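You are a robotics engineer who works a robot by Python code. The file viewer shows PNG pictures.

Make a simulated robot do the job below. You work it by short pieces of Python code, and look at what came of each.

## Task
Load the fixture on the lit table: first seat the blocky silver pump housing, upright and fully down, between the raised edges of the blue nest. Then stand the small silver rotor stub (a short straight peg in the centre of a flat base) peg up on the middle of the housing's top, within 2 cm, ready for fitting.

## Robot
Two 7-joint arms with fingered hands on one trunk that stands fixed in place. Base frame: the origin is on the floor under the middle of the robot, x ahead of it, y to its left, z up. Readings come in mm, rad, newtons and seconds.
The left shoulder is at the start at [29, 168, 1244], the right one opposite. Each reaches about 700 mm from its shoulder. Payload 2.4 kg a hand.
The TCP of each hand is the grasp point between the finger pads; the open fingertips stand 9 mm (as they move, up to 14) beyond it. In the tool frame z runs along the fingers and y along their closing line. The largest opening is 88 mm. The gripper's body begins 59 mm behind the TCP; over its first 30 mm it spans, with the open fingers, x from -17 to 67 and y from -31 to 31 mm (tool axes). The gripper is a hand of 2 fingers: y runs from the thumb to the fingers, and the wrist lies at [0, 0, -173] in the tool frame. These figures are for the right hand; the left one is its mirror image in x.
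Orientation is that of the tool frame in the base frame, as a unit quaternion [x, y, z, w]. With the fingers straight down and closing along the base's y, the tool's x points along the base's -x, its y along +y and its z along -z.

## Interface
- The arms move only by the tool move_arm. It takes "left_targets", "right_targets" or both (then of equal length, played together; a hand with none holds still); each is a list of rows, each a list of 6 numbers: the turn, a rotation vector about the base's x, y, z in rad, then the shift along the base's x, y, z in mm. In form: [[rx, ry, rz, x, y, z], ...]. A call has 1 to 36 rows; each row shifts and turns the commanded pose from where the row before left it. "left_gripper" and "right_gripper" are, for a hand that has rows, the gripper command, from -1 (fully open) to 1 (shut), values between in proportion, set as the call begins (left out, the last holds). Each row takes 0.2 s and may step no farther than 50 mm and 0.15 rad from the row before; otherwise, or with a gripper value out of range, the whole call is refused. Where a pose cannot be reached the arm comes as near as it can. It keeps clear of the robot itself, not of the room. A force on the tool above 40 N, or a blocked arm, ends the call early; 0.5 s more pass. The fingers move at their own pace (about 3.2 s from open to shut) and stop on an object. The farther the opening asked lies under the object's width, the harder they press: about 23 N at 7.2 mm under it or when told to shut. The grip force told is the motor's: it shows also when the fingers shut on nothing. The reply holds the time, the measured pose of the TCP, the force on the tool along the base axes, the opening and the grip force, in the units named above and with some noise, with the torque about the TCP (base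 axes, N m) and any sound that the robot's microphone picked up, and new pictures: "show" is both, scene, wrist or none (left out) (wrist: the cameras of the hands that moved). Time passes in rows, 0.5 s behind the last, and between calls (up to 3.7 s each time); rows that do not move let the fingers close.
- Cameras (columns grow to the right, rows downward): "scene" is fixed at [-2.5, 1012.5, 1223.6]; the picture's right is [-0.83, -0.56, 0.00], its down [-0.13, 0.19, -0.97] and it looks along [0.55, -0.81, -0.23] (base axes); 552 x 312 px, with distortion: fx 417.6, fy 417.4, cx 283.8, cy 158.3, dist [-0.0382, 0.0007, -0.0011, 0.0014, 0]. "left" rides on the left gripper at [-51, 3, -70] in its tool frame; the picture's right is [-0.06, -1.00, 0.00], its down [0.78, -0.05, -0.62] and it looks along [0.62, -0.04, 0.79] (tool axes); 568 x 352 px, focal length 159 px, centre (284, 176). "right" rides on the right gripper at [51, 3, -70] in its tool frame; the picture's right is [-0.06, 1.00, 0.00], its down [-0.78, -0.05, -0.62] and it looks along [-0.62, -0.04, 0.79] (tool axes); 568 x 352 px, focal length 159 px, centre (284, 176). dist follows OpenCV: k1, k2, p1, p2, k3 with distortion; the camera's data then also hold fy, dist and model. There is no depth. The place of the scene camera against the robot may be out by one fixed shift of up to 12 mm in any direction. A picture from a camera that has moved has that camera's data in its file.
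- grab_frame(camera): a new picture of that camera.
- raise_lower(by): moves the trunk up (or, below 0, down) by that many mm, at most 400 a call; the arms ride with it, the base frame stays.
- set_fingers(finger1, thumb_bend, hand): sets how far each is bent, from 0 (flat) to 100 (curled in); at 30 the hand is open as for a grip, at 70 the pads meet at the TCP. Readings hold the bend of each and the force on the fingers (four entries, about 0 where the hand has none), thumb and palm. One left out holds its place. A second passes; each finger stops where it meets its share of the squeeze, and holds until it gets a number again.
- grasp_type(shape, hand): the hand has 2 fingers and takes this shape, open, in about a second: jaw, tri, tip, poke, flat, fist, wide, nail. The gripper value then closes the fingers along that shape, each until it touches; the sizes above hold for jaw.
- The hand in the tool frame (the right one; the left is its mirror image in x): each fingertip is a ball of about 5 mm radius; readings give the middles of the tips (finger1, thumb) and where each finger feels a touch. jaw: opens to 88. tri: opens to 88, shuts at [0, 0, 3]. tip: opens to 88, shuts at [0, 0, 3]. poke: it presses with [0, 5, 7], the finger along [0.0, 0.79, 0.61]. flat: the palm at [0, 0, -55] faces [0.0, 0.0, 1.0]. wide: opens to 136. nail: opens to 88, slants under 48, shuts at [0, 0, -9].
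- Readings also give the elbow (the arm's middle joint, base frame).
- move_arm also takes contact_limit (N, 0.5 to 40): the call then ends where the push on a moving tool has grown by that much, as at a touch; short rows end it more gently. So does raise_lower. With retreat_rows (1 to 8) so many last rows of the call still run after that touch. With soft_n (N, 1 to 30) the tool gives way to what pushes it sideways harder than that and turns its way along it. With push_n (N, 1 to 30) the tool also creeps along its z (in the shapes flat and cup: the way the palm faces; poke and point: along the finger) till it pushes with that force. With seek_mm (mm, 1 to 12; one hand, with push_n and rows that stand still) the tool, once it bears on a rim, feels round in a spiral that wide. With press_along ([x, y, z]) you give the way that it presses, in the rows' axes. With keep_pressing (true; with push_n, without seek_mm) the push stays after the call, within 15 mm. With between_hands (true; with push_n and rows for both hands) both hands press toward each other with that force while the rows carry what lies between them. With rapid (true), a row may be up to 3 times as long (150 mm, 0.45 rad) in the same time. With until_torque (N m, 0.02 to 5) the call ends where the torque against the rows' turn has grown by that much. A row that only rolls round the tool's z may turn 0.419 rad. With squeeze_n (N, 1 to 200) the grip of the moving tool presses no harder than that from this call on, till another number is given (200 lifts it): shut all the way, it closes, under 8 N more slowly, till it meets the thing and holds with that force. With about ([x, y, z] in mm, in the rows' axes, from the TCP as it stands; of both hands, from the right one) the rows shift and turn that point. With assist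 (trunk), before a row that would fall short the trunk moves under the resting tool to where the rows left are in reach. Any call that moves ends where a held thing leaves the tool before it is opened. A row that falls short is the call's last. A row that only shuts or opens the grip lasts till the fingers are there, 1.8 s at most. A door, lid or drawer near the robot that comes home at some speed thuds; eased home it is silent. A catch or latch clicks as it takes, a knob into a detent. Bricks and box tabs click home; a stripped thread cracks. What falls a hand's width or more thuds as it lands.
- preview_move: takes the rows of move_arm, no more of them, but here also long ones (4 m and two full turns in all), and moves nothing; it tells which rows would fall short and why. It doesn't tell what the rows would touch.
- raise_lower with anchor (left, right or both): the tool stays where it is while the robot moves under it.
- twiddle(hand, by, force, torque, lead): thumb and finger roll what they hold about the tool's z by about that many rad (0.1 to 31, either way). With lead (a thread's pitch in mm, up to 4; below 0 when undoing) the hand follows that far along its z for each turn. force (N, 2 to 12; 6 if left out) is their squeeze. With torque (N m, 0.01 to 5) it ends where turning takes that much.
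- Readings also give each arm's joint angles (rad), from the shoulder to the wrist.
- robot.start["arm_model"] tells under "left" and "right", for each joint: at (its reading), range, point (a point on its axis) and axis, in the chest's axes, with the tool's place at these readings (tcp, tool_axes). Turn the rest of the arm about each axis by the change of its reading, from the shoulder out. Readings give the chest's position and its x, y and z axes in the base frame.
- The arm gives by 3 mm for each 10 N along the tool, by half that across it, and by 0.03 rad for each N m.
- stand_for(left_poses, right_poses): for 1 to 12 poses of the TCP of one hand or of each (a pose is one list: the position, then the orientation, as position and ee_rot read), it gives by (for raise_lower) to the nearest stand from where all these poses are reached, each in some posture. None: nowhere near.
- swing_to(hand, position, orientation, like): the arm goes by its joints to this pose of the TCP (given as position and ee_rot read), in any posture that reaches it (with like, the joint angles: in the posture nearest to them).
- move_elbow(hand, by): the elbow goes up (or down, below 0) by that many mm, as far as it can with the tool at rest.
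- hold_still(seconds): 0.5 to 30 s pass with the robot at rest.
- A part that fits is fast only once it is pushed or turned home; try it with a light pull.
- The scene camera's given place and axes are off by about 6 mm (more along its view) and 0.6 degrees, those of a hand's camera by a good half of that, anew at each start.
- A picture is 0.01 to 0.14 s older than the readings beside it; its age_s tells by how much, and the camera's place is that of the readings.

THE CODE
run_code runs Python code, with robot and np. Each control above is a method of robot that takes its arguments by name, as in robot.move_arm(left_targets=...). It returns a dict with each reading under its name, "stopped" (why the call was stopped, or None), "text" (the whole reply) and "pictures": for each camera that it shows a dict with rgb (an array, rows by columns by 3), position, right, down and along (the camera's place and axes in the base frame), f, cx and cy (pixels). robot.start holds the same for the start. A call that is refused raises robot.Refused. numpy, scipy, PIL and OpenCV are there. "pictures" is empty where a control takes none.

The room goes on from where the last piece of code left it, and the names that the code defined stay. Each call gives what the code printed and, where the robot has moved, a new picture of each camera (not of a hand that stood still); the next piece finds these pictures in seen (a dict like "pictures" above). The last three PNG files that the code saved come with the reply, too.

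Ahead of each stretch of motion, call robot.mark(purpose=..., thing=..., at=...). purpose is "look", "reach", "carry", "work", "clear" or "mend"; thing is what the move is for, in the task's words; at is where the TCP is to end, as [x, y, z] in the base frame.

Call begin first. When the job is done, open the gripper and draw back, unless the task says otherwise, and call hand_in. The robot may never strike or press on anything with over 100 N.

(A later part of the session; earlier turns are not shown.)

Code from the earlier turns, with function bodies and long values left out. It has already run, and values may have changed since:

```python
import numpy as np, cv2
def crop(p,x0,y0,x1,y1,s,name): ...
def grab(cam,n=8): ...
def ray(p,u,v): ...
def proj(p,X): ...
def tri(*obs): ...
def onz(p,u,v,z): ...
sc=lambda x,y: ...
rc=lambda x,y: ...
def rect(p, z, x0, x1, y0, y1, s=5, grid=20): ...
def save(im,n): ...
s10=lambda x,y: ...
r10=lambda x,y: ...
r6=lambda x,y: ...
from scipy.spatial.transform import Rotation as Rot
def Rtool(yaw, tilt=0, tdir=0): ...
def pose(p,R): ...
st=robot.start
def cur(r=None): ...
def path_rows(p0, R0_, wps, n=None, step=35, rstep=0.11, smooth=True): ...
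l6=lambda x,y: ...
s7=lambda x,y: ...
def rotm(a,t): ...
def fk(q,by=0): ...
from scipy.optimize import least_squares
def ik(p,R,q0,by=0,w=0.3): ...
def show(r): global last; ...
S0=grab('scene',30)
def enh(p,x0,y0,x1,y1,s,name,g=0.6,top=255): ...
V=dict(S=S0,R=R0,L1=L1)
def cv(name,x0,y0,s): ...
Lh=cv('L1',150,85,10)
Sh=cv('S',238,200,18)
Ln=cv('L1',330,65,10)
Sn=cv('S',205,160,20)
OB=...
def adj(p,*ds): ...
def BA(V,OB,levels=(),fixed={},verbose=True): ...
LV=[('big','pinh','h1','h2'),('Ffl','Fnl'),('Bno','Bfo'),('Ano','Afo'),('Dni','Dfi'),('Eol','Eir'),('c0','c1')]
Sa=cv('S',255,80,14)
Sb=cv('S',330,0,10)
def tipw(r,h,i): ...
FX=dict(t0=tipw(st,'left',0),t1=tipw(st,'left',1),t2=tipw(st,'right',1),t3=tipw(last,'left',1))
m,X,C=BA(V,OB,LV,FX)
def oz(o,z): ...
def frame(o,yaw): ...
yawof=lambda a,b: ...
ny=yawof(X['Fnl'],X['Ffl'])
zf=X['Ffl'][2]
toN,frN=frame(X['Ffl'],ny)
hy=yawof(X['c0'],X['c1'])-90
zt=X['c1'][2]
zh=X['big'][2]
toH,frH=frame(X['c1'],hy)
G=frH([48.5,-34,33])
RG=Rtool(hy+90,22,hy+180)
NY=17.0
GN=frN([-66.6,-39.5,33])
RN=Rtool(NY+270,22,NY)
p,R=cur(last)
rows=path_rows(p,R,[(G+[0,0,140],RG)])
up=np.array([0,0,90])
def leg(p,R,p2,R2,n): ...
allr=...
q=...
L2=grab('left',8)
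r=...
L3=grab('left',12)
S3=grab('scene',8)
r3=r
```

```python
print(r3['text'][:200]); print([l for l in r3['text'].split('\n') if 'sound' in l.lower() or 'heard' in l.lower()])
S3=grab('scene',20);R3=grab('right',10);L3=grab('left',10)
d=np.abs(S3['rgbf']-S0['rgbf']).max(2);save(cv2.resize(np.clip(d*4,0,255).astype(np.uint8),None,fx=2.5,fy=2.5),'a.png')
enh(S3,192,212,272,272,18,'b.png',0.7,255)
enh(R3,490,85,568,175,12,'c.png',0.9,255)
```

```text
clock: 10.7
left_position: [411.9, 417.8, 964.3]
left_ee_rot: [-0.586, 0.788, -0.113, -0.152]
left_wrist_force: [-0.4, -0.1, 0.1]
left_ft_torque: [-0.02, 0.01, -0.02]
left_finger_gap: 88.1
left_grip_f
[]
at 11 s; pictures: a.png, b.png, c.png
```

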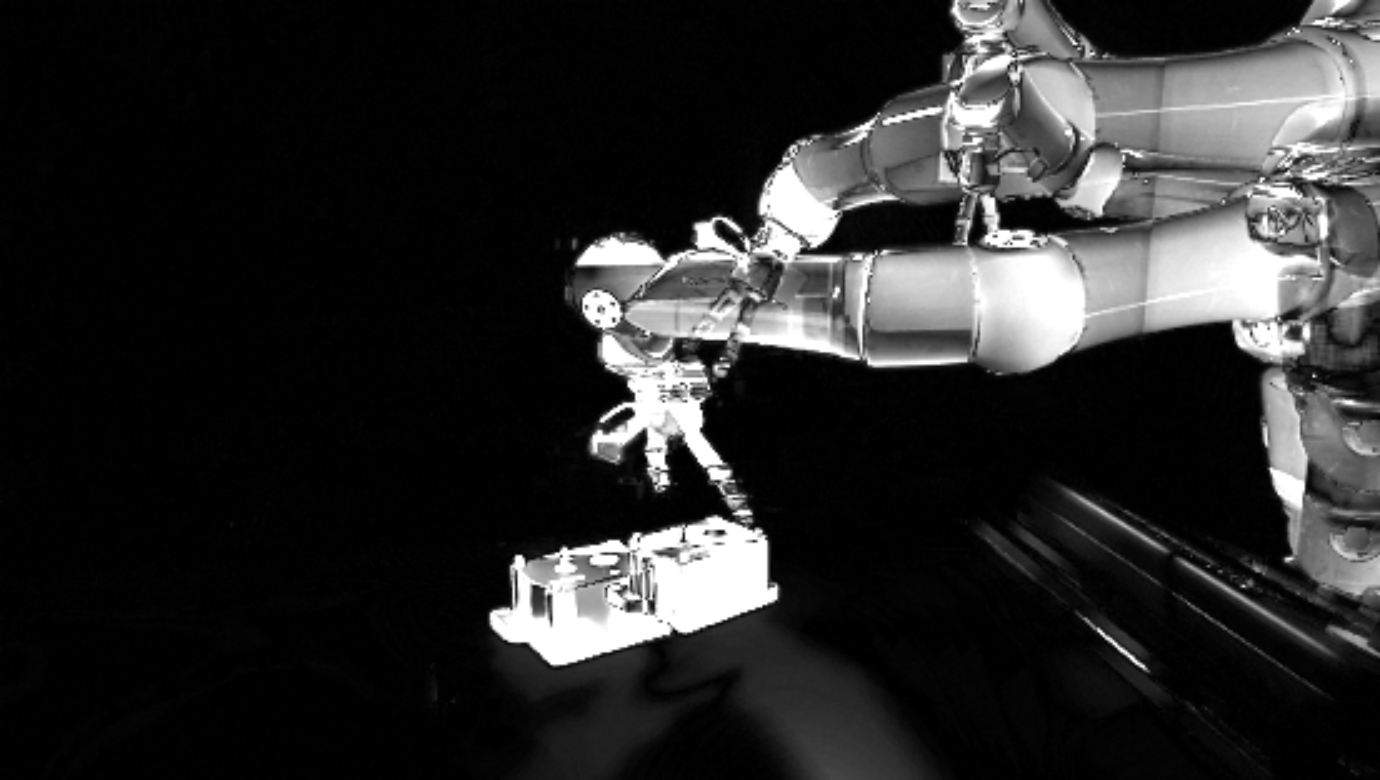

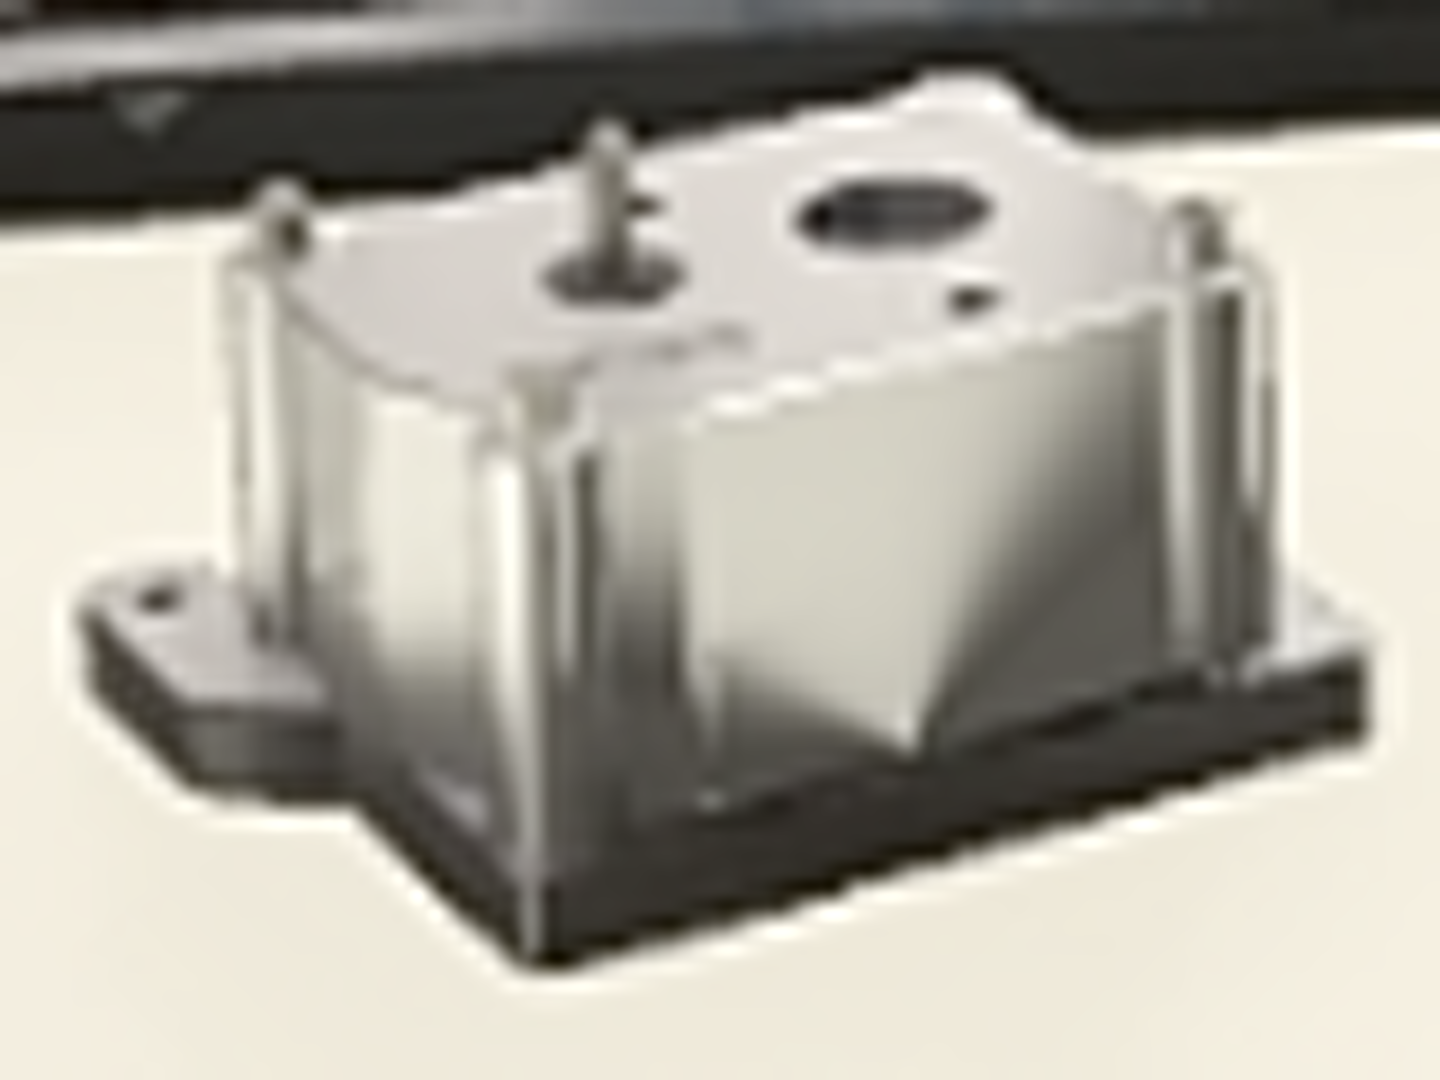

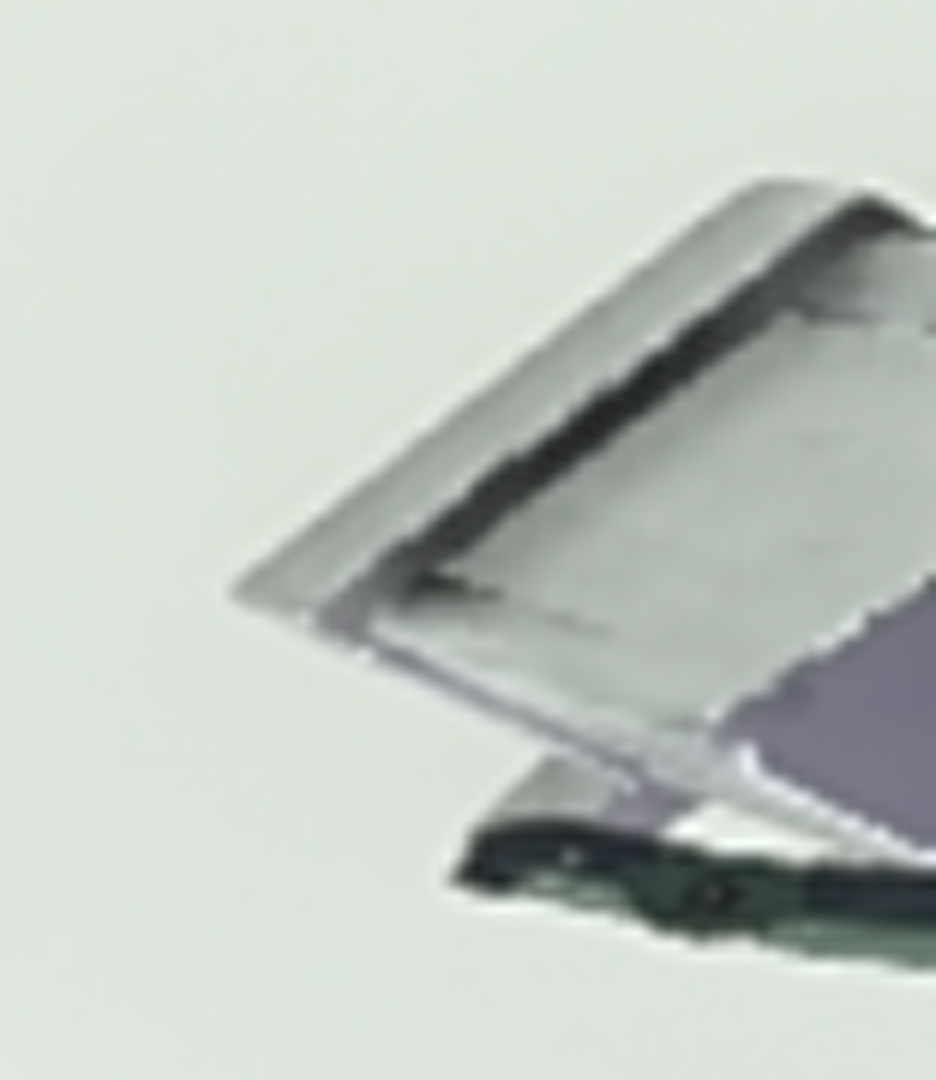

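```python
enh(L2,230,0,350,110,10,'a.png',0.9,255)
enh(L2,385,60,545,175,9,'b.png',0.7,180)
S3h=cv('S',192,212,18)
HM={n:np.array(toH(X[n])) for n in 'c0 c1 big pinh h1 h2 lug pintop'.split()};HM['c2']=np.array([89.2,-0.5,0])
obs=dict(big=S3h(893,213),pinh=S3h(614,279),h1=S3h(970,299),h2=S3h(635,205),lug=S3h(158,598),c1=S3h(1370,742),c2=S3h(535,978))
def fitH(obs,x0,z):
    def f(x):
        fr=frame([x[0],x[1],z],x[2])[1]
        return np.concatenate([proj(C[o[0]],fr(HM[n]))[0]-o[1:3] for n,o in obs.items()])
    r=least_squares(f,x0);print(r.x.round(1),r.fun.round(2));return r.x
h=fitH(obs,[400,450,70],zt)
toH2,frH2=frame([h[0],h[1],zt],h[2]);G2=frH2([48.5,-34,33]);print(G2)
```

```text
[399.3 472.8  67.3] [-0.16  0.   -0.02  0.05 -0.05  0.23 -0.03 -0.24  0.2  -0.14 -0.08 -0.08
  0.13  0.19]
[449.33738516 504.44319464 914.8526047 ]
at 11 s; pictures: a.png, b.png
```

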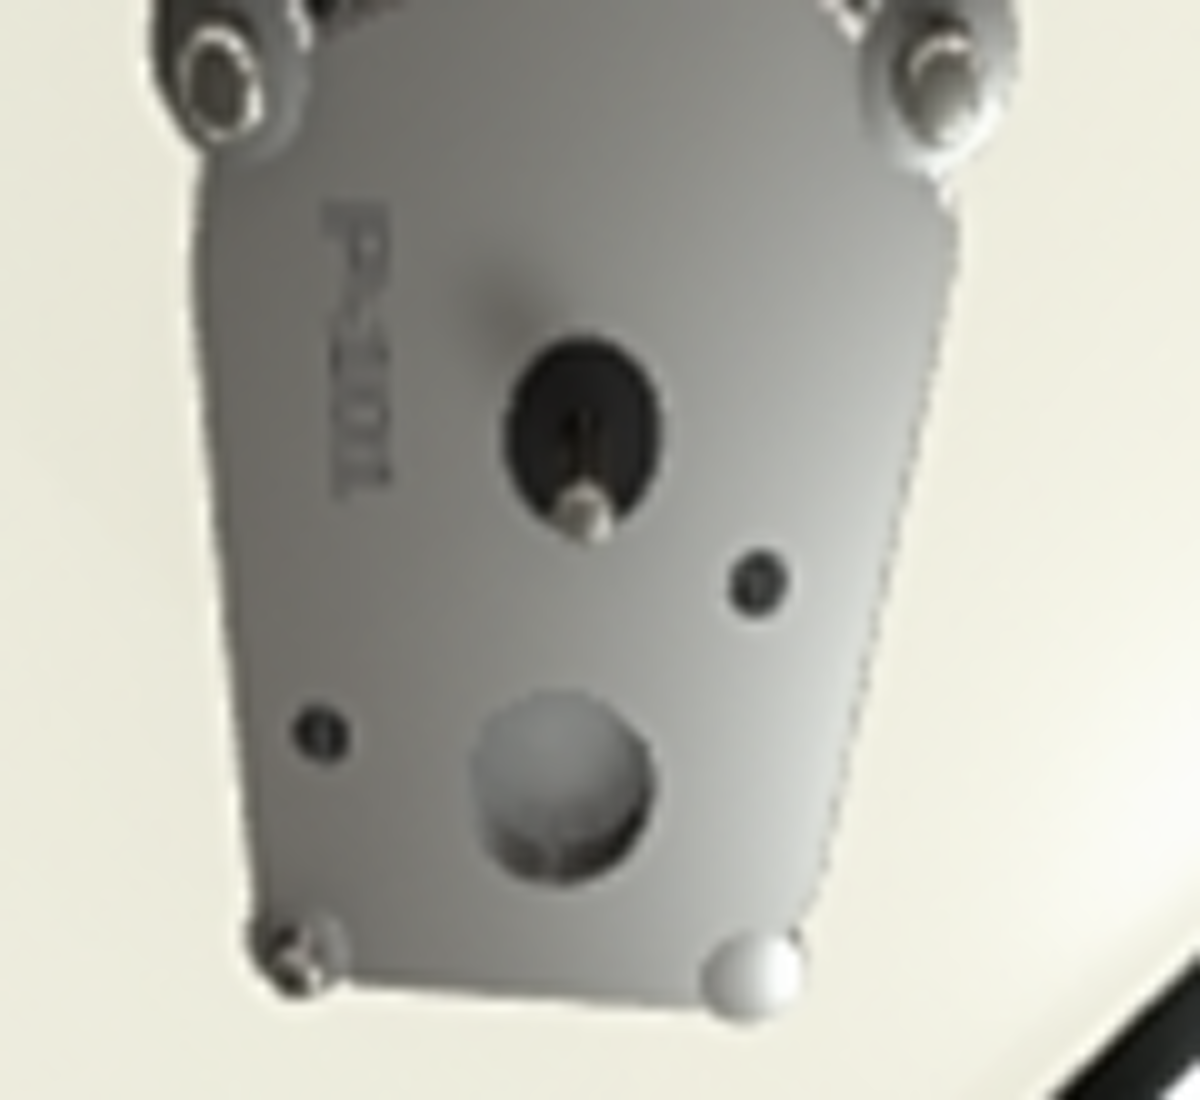

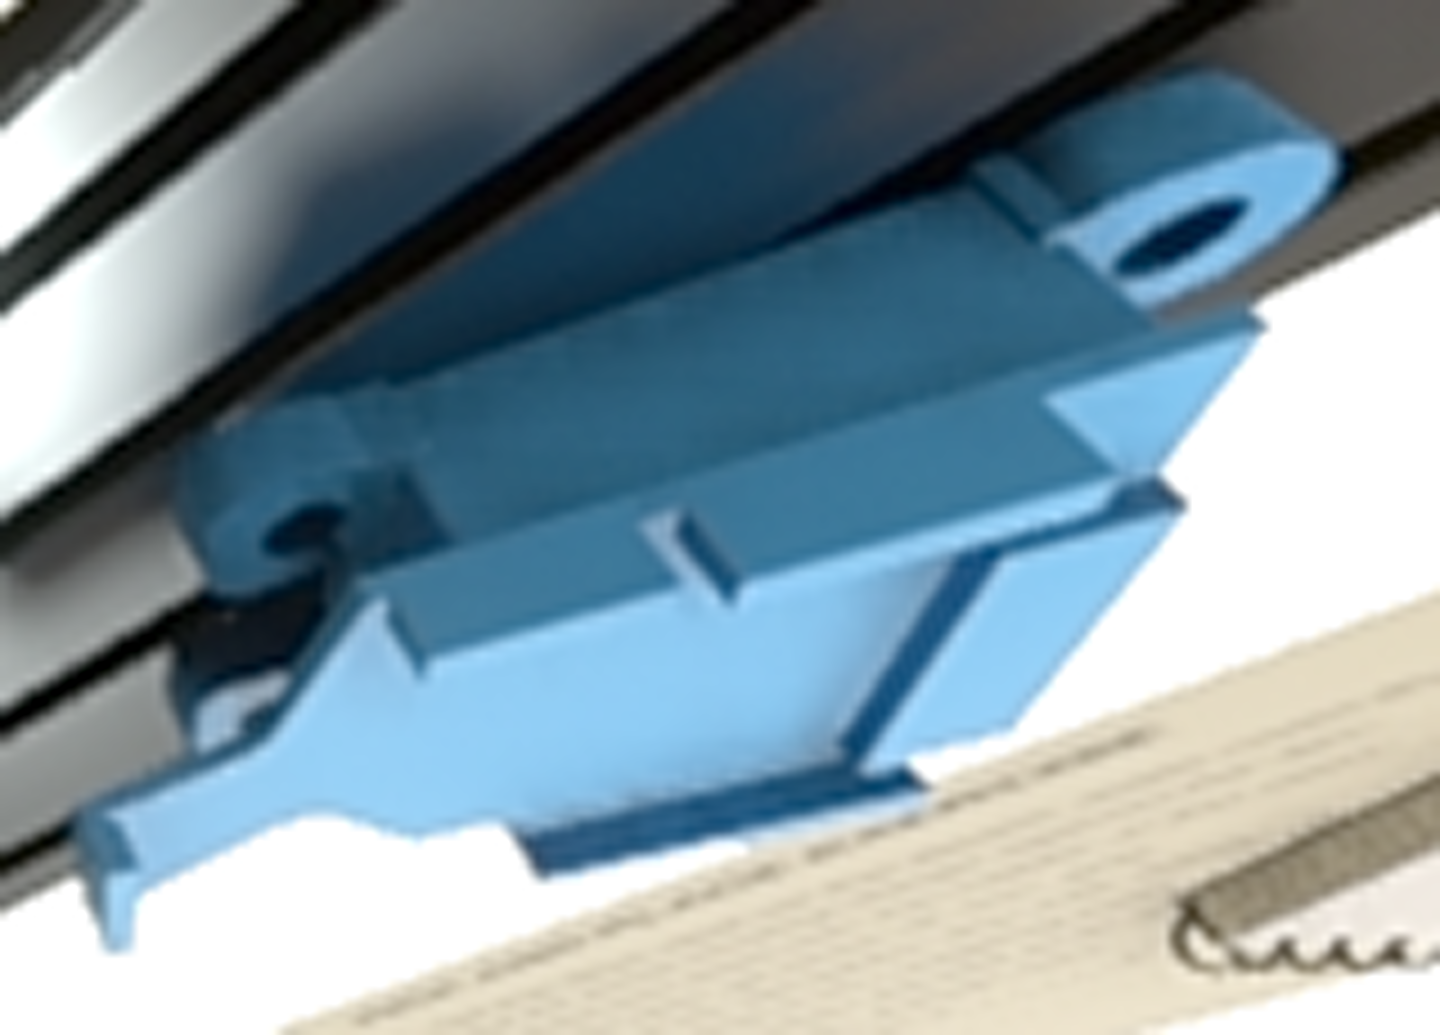

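```python
V['L2']=L2
L2h=cv('L2',230,0,10);L2n=cv('L2',385,60,9)
for n,o in dict(big=L2h(562,791),pinh=L2h(583,441),h1=L2h(321,734),h2=L2h(758,583),pintop=L2h(584,515,.7),Ffl=L2n(1265,323),Afo=L2n(1118,473),Ano=L2n(745,583),Bno=L2n(425,657),Eol=L2n(1187,505),Dfi=L2n(932,793),Dni=L2n(542,878),Eir=L2n(858,773,.5)).items(): OB[n].append(o)
OB['Eor']=[Ln(1083,418),L2n(1012,722)];OB['Fr1']=[Ln(715,885),L2n(420,835)]
OB['Cil']=[Ln(340,1013),L2n(137,868),Sn(1258,305)];OB['Cor']=[L2n(108,952),Sn(1355,235)];OB['Cilb']=[Ln(292,1012),L2n(107,812)]
OB['ear2']=[L2n(1185,236),Sn(222,588)]
LV=[('big','pinh','h1','h2'),('Ffl','Fnl','Fr1','Cilb'),('Bno','Bfo'),('Ano','Afo'),('Dni','Dfi'),('Eol','Eir','Eor'),('c0','c1'),('Cil','Cor')]
m,X,C=BA(V,OB,LV,FX)
for tilt in (-15,-10,-5,0,5,10,15,20):
    print(tilt,robot.stand_for(left_poses=[pose(G2,Rtool(h[2]+90,tilt,h[2]+180))])['by'],robot.stand_for(left_poses=[pose(GN+[0,0,15],Rtool(NY+270,tilt,NY))])['by'])
print('beam edge',oz(cv('L1',0,0,3)(828,690),zt),oz(cv('L1',0,0,3)(918,5),zt))
```

```text
mount [ 0.81 -1.04 -0.44 -0.01 -0.03  0.1 ]
S [ 3.14  6.42 -3.29 -0.47 -0.15  0.33]
R [-0.01 -0.32  0.7   0.06 -0.27 -0.11]
L1 [ 0.01 -0.08 -0.01  0.05  0.    0.03]
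L2 [ 0.03  0.04 -0.01 -0.05 -0.01 -0.02]
big [407.7 402.7 932.4] [0.07, 0.13, 0.07, 0.12]
pinh [416.1 431.  932.5] [0.17, 0.22, 0.28, 0.26]
h1 [385.8 413.3 932.4] [0.18, 0.08, 0.15, 0.16]
h2 [429.5 416.6 932.4] [0.11, 0.18, 0.32, 0.09]
lug [463.8 450.9 891.9] [0.28, 0.26, 0.18]
pintop [416.4 430.8 946.1] [0.35, 0.07, 0.18, 0.13]
c0 [427.6 362.7 881.6] [0.17, 0.2]
c1 [364.3 381.5 881.6] [0.2, 0.17]
Ffl [643.8 336.6 942.1] [0.23, 0.52, 0.03]
Fnl [567.5 313.5 942.1] [0.08, 0.21]
Bno [568.3 313.3 955. ] [0.15, 0.29, 0.29]
Bfo [592.4 320.9 955. ] [0.17, 0.43]
Ano [597.5 322.  956.4] [0.21, 0.49, 0.38]
Afo [626.8 331.3 956.3] [0.38, 0.32, 0.21]
Dni [615.8 249.6 952.1] [0.16, 0.32, 0.29]
Dfi [657.7 263.1 952.1] [0.37, 0.38, 0.61]
Eol [650.1 315.1 948.4] [0.49, 0.08, 0.27]
Eir [649.7 264.8 948.4] [0.09, 0.66, 0.28]
ear [572.7 300.5 915.5] [0.12, 0.22]
t0 [ 252.3  439.6 1164.6] [0.09]
t1 [ 252.4  340.9 1164.8] [0.09]
t2 [ 357.8  -35.1 1197.8] [0.33]
t3 [ 508.   294.9 1047. ] [0.39]
Eor [664.3 270.8 948.4] [0.29, 0.83]
Fr1 [601.6 249.8 942.1] [0.48, 0.54]
Cil [549.  268.8 953.8] [0.05, 0.12, 0.4]
Cor [553.4 242.3 953.9] [0.12, 0.36]
Cilb [548.9 268.7 942.1] [0.38, 0.44]
ear2 [659.  327.  915.1] [0.03, 0.12]
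-15 -100.0 None
-10 -100.0 None
-5 None None
0 None None
5 None None
10 None None
15 None None
20 None None
beam edge [403.3 248.6 881.9] [652.4 501.  881.9]
at 11 s; pictures: scene
```

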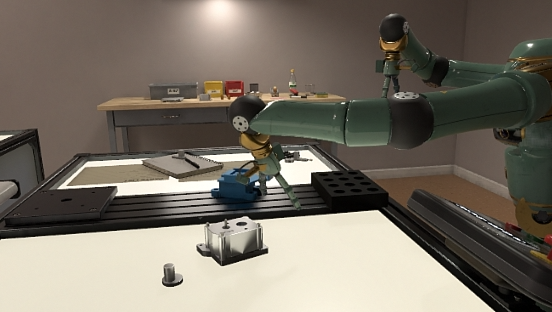

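```python
zt=X['c1'][2];hy=yawof(X['c0'],X['c1'])-90
toH,frH=frame(X['c1'],hy)
HM={n:np.array(toH(X[n])) for n in 'c0 c1 big pinh h1 h2 lug pintop'.split()};HM['c2']=np.array([89.2,-0.5,0])
print(HM)
for n,o in dict(l1=L2h(197,280),l2=L2h(255,880),r1=L2h(960,260),r2=L2h(825,880),b=L2h(520,997)).items(): print(n,toH(oz(o,X['big'][2])))
h=fitH(obs,[400,450,70],zt)
toH2,frH2=frame([h[0],h[1],zt],h[2]);G2=frH2([48.5,-34,33]);print(G2)
RG2=Rtool(h[2]+90,-12,h[2]+180)
def now():
    return cur(last)
p,R=now()
pre=G2+RG2.apply([0,0,-40])
rows=path_rows(p,R,[(pre,RG2)],n=7)
print(robot.preview_move(left_targets=rows+path_rows(pre,RG2,[(G2,RG2)],n=4))['text'])
robot.mark(purpose='reach',thing='pump housing',at=list(map(float,G2)))
r=robot.move_arm(left_targets=rows);show(r)
L4=grab('left',10);C['L4']=adj(L4,m)
def overlay(p,cam,polys,x0,y0,x1,y1,s,name,g=.8):
    im=np.ascontiguousarray(enh(p,x0,y0,x1,y1,s,name,g))
    for P,col in polys:
        uv=(proj(cam,P)-[x0,y0]+.5)*s-.5
        if len(uv)==1: cv2.drawMarker(im,tuple(int(round(a)) for a in uv[0]),col,0,12,1)
        else: cv2.polylines(im,[np.round(uv*16).astype(np.int32)],False,col,1,cv2.LINE_AA,4)
    save(im,name)
overlay(L4,C['L4'],[(frH2(v),(255,0,0)) for v in HM.values()],100,0,480,352,3,'a.png')
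```

```text
{'c0': array([  0. , -66.1,  -0. ]), 'c1': array([0., 0., 0.]), 'big': array([ 32.7, -35.6,  50.9]), 'pinh': array([ 62.2, -35.5,  50.9]), 'h1': array([ 36.6, -11.6,  50.9]), 'h2': array([ 52.2, -52.5,  50.9]), 'lug': array([ 94.8, -75.6,  10.3]), 'pintop': array([ 62.1, -35.9,  64.5]), 'c2': array([89.2, -0.5,  0. ])}
l1 [70.7 -3.9 50.8]
l2 [21.4 -3.4 50.8]
r1 [ 75.5 -64.7  50.8]
r2 [ 25.2 -64.2  50.8]
b [  9.6 -32.3  50.8]
[399.1 472.2  67.3] [-0.25  0.04  0.11  0.03 -0.1   0.24 -0.07 -0.23  0.25 -0.08 -0.07 -0.07
  0.12  0.13]
[449.20175191 503.89345859 914.55522397]
every row is in reach
left fingertips at the last pose, as now bent (base frame): [[404.0, 524.0, 912.0], [496.0, 486.0, 912.0]]
None t 12.6
  position [446.3, 496.1, 954.3]
  ee_rot [-0.552, 0.827, 0.058, 0.085]
  wrist_force [-0.2, -0.3, -0.1]
  ft_torque [0.01, 0.0, -0.01]
  finger_gap 88.1
  grip_force 0.2
  finger forces [0.1, 0.0, 0.0, 0.0, 0.0, 0.1]
  fingertips [[0.3, 48.8, 3.2], [0.0, -49.8, 3.3]]
  joint angles [1.431, 1.077, -1.302, 0.92, -1.876, 1.464, -0.555]
  elbow [188.5, 391.4, 1128.6]
at 13 s; pictures: scene, left, a.png
```

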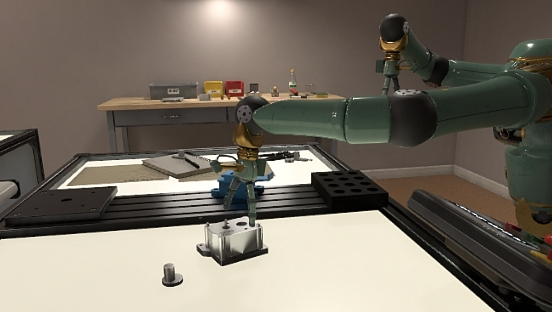

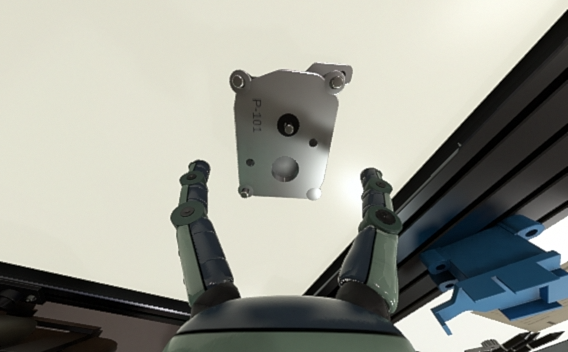

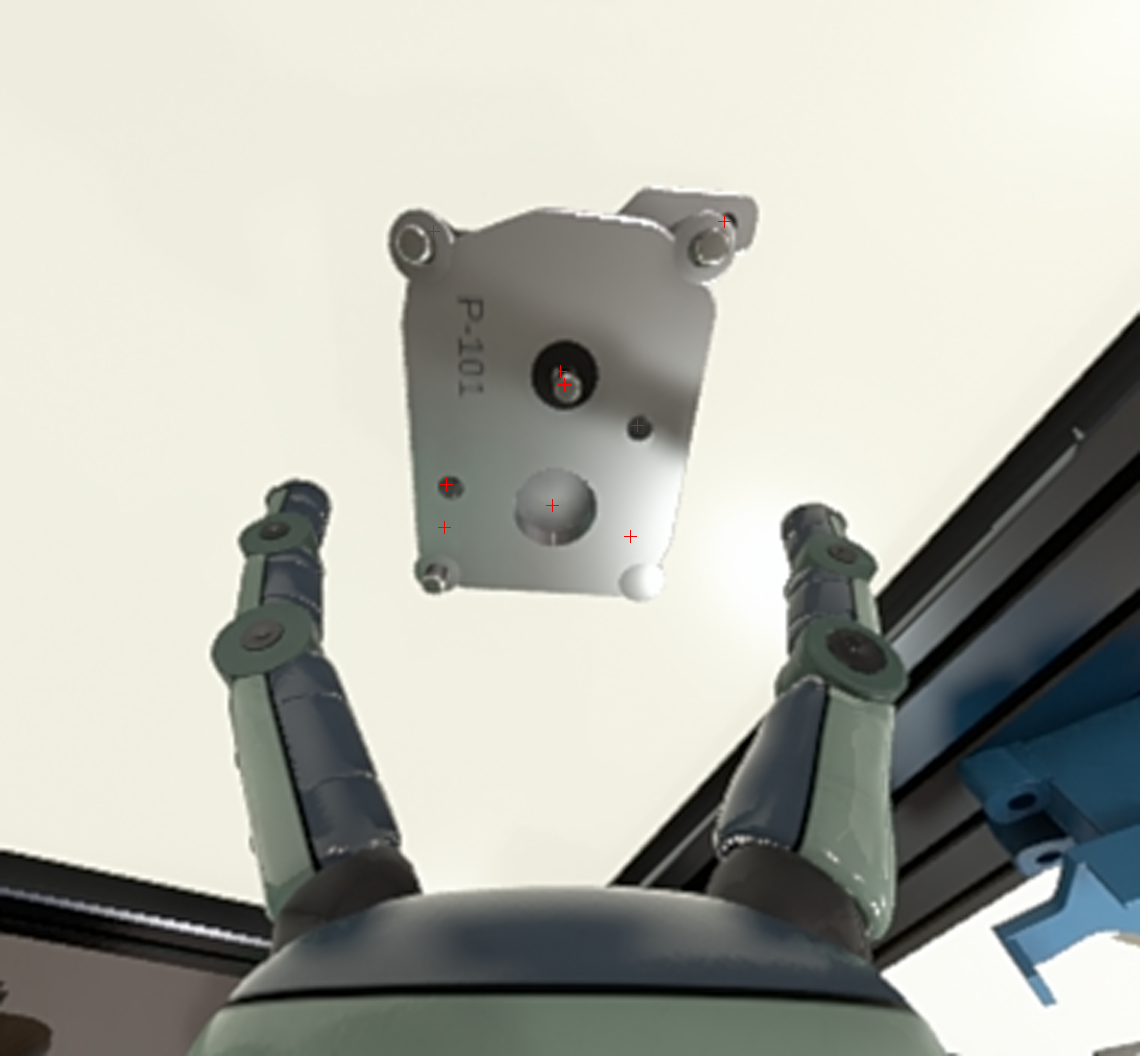

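```python
G2=frH2([48.0,-34.3,33])
p,R=now()
r=robot.move_arm(left_targets=path_rows(p,R,[(G2,RG2)],n=4),left_gripper=-0.75);show(r)
if r['stopped'] is None:
    r=robot.move_arm(left_targets=[[0]*6],left_gripper=1);show(r)
L5=grab('left',10);C['L5']=adj(L5,m);r5=r
overlay(L5,C['L5'],[(frH2(v),(255,0,0)) for v in HM.values()],100,0,480,352,3,'a.png')
```

```text
None t 13.8
  position [449.5, 505.7, 915.9]
  ee_rot [-0.551, 0.828, 0.057, 0.088]
  wrist_force [-1.3, -0.6, -1.1]
  ft_torque [-0.03, 0.0, -0.01]
  finger_gap 75.3
  grip_force 0.1
  finger forces [0.1, 0.0, 0.1, 0.0, 0.1, 0.1]
  fingertips [[0.3, 44.2, 3.3], [0.8, -44.7, 2.9]]
  joint angles [1.351, 1.023, -1.306, 0.798, -1.861, 1.346, -0.607]
  elbow [197.1, 385.2, 1112.9]
None t 15.8
  position [449.8, 506.1, 916.2]
  ee_rot [-0.551, 0.828, 0.058, 0.088]
  wrist_force [0.7, 0.4, -0.8]
  ft_torque [0.04, 0.08, 0.04]
  finger_gap 55.2
  grip_force 23.1
  finger forces [22.6, 0.0, 0.0, 0.0, 23.0, 0.0]
  fingertips [[0.6, 34.8, 3.9], [0.1, -32.4, 3.9]]
  joint angles [1.353, 1.019, -1.306, 0.792, -1.862, 1.347, -0.611]
  elbow [197.2, 383.6, 1113.7]
at 16 s; pictures: scene, left, a.png
```

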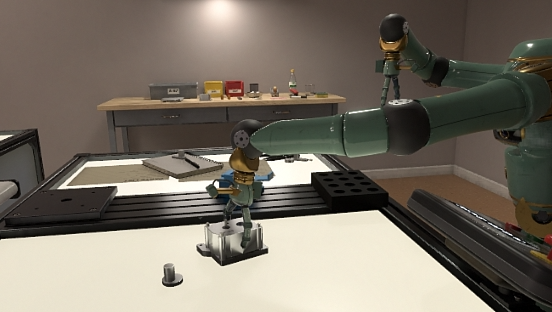

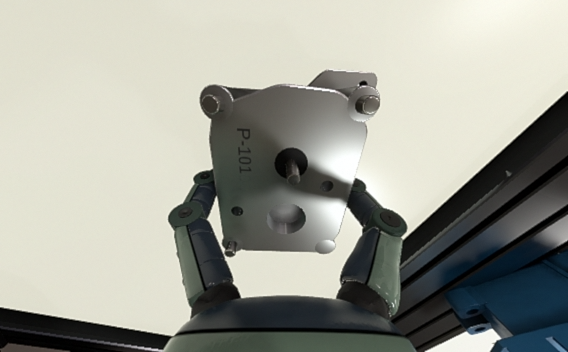

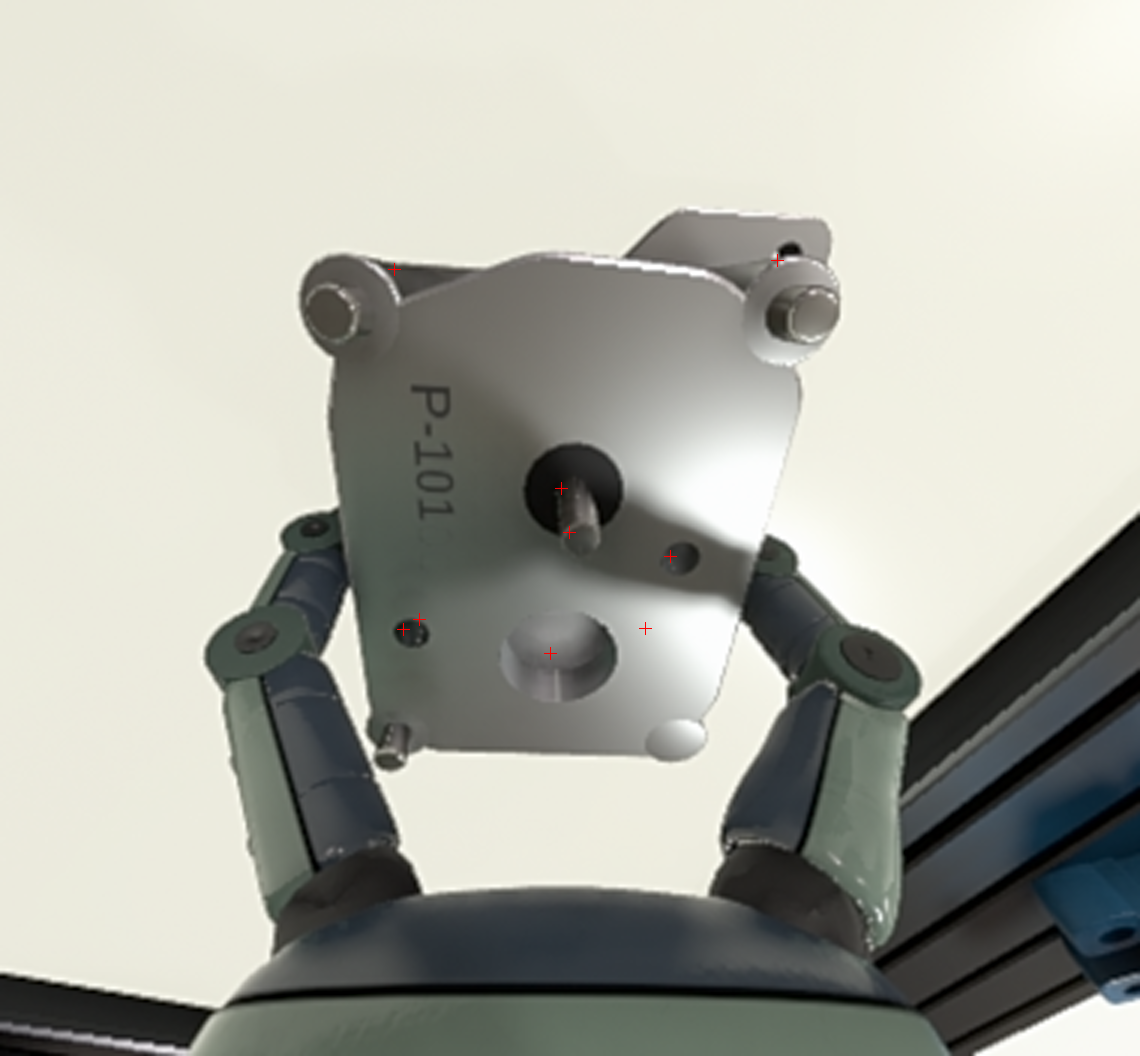

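```python
p,R=now();pg,Rg=p.copy(),R
PSI=135
dz=Rot.from_euler('z',PSI-h[2],degrees=True)
Rz=lambda d:Rot.from_euler('z',d,degrees=True)
M=np.array([455,430,p[2]]);RM=dz*R
rows=path_rows(p,R,[(p+[0,-2,16],Rz(3)*R),((p+M)/2+[0,0,24],Rz(34)*R),(M+[0,0,12],Rz(PSI-h[2]-2)*R),(M+[0,0,5],RM)],n=15)
rest=path_rows(M+[0,0,5],RM,[(M,RM)],n=2)+path_rows(M,RM,[(M,Rtool(PSI+90,22,PSI+180))],n=5)+path_rows(M,Rtool(PSI+90,22,PSI+180),[(M+[10,-10,80],Rtool(PSI+100,22,PSI+190)),(GN+[0,0,40],RN),(GN,RN)],n=13)
t=robot.preview_move(left_targets=rows+rest)['text'];print(t)
print(np.round(rows,2))
if t.startswith('every'):
    robot.mark(purpose='carry',thing='pump housing',at=list(map(float,M)))
    r=robot.move_arm(left_targets=rows);show(r)
    L6=grab('left',8)
    save(np.hstack([crop(L5,160,40,420,300,3,'a.png'),crop(L6,160,40,420,300,3,'a.png')]),'a.png')
```

```text
every row is in reach
left fingertips at the last pose, as now bent (base frame): [[601.0, 245.0, 971.0], [581.0, 309.0, 972.0]]
[[ 0.   -0.    0.05  0.   -1.76 15.52]
 [ 0.   -0.    0.06  0.05 -2.95  2.38]
 [-0.    0.    0.07  0.2  -4.14  2.01]
 [ 0.   -0.    0.08  0.37 -5.31  1.7 ]
 [ 0.   -0.    0.09  0.52 -6.29  1.25]
 [-0.    0.    0.09  0.6  -6.92  0.77]
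 [ 0.   -0.    0.1   0.59 -7.06  0.33]
 [-0.    0.    0.1   0.51 -7.   -0.02]
 [ 0.    0.    0.1   0.57 -8.31 -0.54]
 [-0.   -0.    0.09  0.59 -8.59 -1.17]
 [-0.    0.    0.09  0.51 -7.57 -1.81]
 [-0.    0.    0.08  0.38 -5.63 -2.35]
 [ 0.   -0.    0.07  0.22 -3.33 -2.71]
 [-0.   -0.    0.06  0.08 -1.2  -2.77]
 [ 0.    0.    0.05  0.   -0.04 -7.61]]
None t 19.8
  position [455.6, 429.2, 918.1]
  ee_rot [0.918, -0.382, -0.098, -0.042]
  wrist_force [-0.3, 0.4, -6.3]
  ft_torque [-0.04, -0.02, 0.01]
  finger_gap 55.3
  grip_force 23.0
  finger forces [23.0, 0.0, 0.1, 0.0, 22.9, 0.0]
  fingertips [[0.6, 34.8, 3.9], [0.1, -32.4, 3.9]]
  joint angles [1.379, 0.864, -1.278, 0.815, -1.922, 1.655, 0.712]
  elbow [226.8, 353.6, 1109.4]
at 20 s; pictures: scene, left, a.png
```

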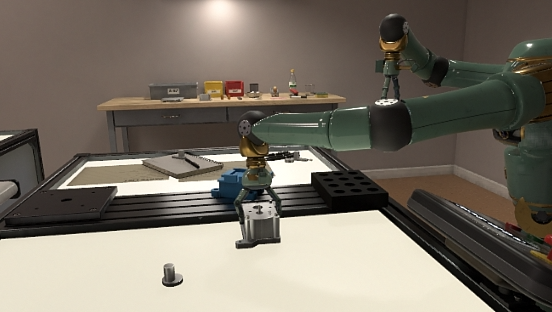

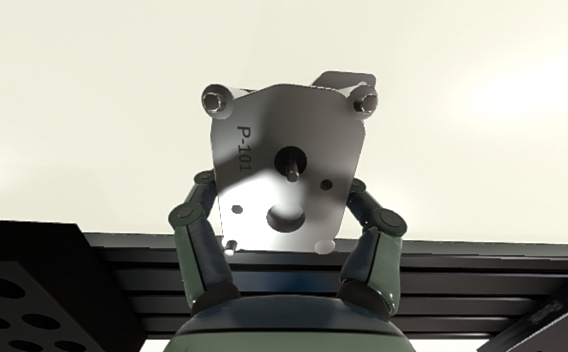

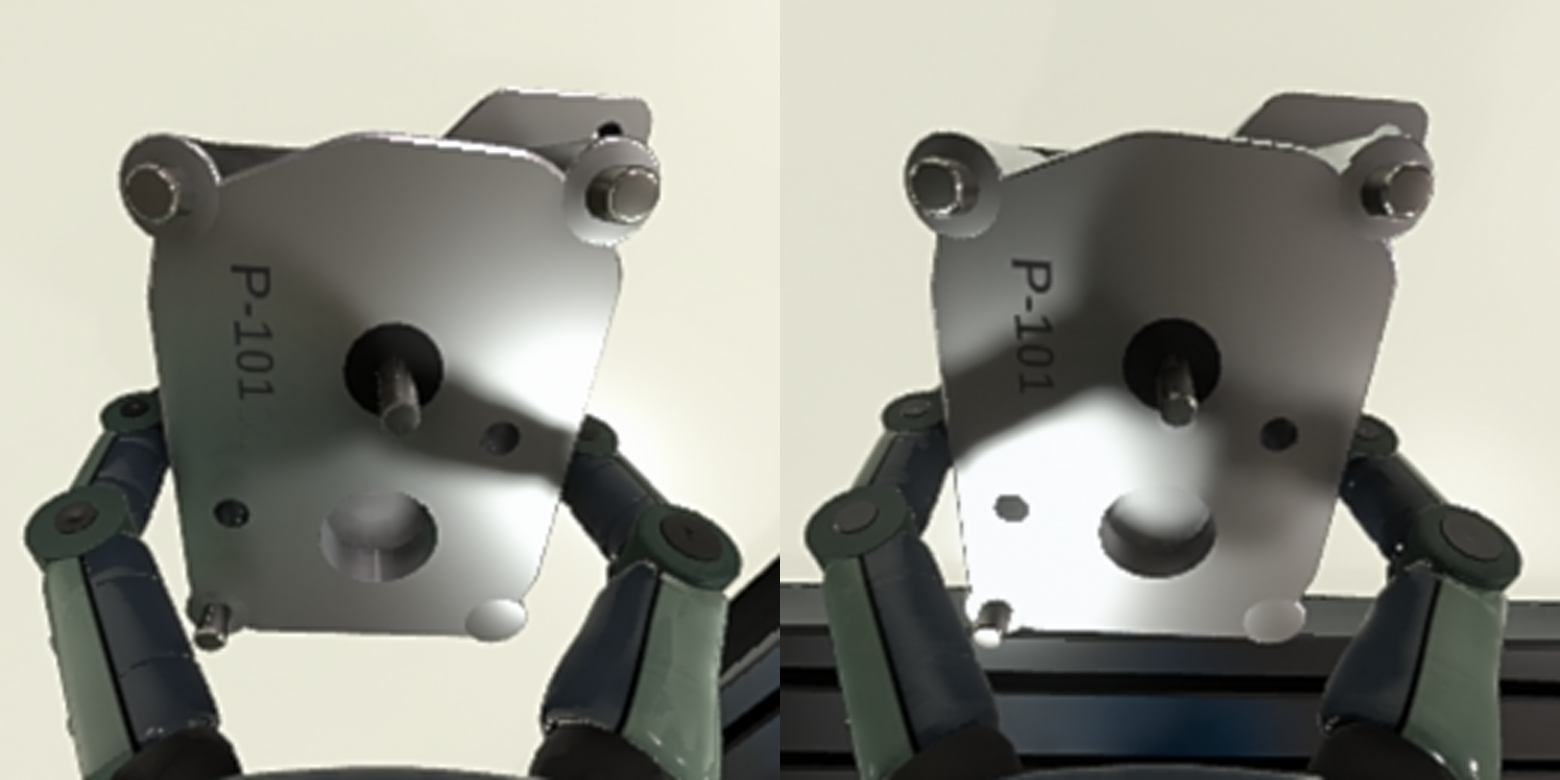

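```python
r=robot.move_arm(left_targets=[[0,0,0,0,0,-2]]*3+[[0,0,0,0,0,-1]],contact_limit=7);show(r)
if r['left_wrist_force'][2]>-2.5:
    p,R=now()
    RM2=Rtool(PSI+90,22,PSI+180);uu=np.array([np.cos(np.radians(PSI)),np.sin(np.radians(PSI)),0])
    M2=p+3.5*uu
    robot.mark(purpose='reach',thing='pump housing',at=list(map(float,M2)))
    r=robot.move_arm(left_targets=[[0]*6],left_gripper=-0.65);show(r)
    L7=grab('left',6)
    if r['left_finger_gap']>67:
        p,R=now()
        r=robot.move_arm(left_targets=path_rows(p,R,[(M2,RM2)],n=6));show(r)
    L8=grab('left',10);r8=r;S8=grab('scene',10)
    enh(L8,100,0,480,352,3,'a.png',.8)
    enh(L5,180,55,400,270,6,'b.png',.8)
    enh(L4,215,50,365,210,8,'c.png',.8)
```

```text
None t 20.8
  position [454.2, 428.0, 914.9]
  ee_rot [0.918, -0.382, -0.098, -0.042]
  wrist_force [-0.3, -1.2, -3.7]
  ft_torque [-0.07, 0.08, -0.01]
  finger_gap 55.2
  grip_force 23.2
  finger forces [23.1, 0.0, 0.0, 0.1, 22.8, 0.0]
  fingertips [[0.6, 34.8, 3.9], [0.1, -32.4, 3.9]]
  joint angles [1.368, 0.857, -1.278, 0.805, -1.922, 1.642, 0.709]
  elbow [226.3, 352.5, 1105.9]
at 21 s; pictures: scene, left
```

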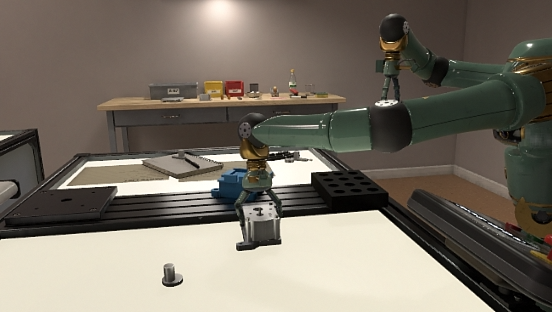

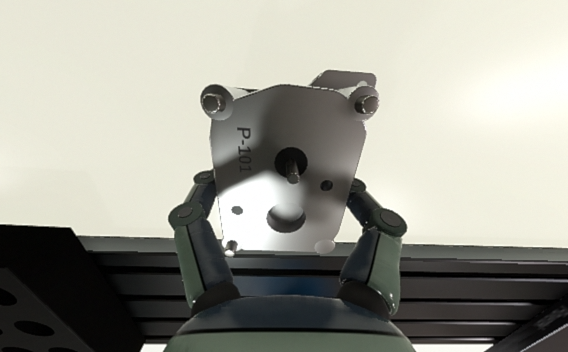

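```python
r=robot.move_arm(left_targets=[[0,0,0,0,0,-1]]*2);show(r)
if r['left_wrist_force'][2]>-2.5:
    p,R=now()
    RM2=Rtool(PSI+90,22,PSI+180);uu=np.array([np.cos(np.radians(PSI)),np.sin(np.radians(PSI)),0])
    M2=p+3.5*uu
    robot.mark(purpose='reach',thing='pump housing',at=list(map(float,M2)))
    r=robot.move_arm(left_targets=[[0]*6],left_gripper=-0.65);show(r)
    L7=grab('left',6)
    if r['left_finger_gap']>67:
        p,R=now()
        r=robot.move_arm(left_targets=path_rows(p,R,[(M2,RM2)],n=6));show(r)
    L8=grab('left',10);r8=r;S8=grab('scene',10)
    enh(L8,100,0,480,352,3,'a.png',.8)
    enh(L5,180,55,400,270,6,'b.png',.8)
    enh(L4,215,50,365,210,8,'c.png',.8)
```

```text
None t 21.4
  position [455.7, 429.1, 914.5]
  ee_rot [0.918, -0.381, -0.099, -0.042]
  wrist_force [0.5, -0.5, 1.0]
  ft_torque [0.0, 0.04, -0.03]
  finger_gap 54.9
  grip_force 23.0
  finger forces [23.7, 0.0, 0.1, 0.0, 22.8, 0.1]
  fingertips [[0.6, 34.8, 3.9], [0.3, -31.3, 3.5]]
  joint angles [1.368, 0.852, -1.279, 0.792, -1.922, 1.639, 0.702]
  elbow [232.3, 351.2, 1106.4]
None t 23.4
  position [454.3, 429.5, 913.4]
  ee_rot [0.918, -0.381, -0.098, -0.042]
  wrist_force [0.4, -0.7, 0.1]
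  ft_torque [0.0, -0.04, -0.01]
  finger_gap 74.4
  grip_force 0.1
  finger forces [0.0, 0.1, 0.0, 0.0, 0.1, 0.0]
  fingertips [[-0.2, 42.1, 4.6], [-0.1, -41.8, 2.5]]
  joint angles [1.37, 0.853, -1.279, 0.794, -1.923, 1.641, 0.703]
  elbow [232.3, 351.2, 1106.4]
None t 25.1
  position [453.0, 430.3, 911.0]
  ee_rot [0.907, -0.376, 0.178, 0.073]
  wrist_force [1.0, 0.0, -0.4]
  ft_torque [-0.02, 0.03, -0.02]
  finger_gap 74.8
  grip_force 0.1
  finger forces [0.1, 0.0, 0.0, 0.0, 0.0, 0.0]
  fingertips [[-0.2, 42.1, 4.6], [-0.1, -41.8, 2.5]]
  joint angles [1.108, 1.124, -1.005, 0.995, -1.471, 1.299, 0.543]
  elbow [165.4, 401.1, 1093.6]
at 25 s; pictures: scene, left, a.png, b.png, c.png
```

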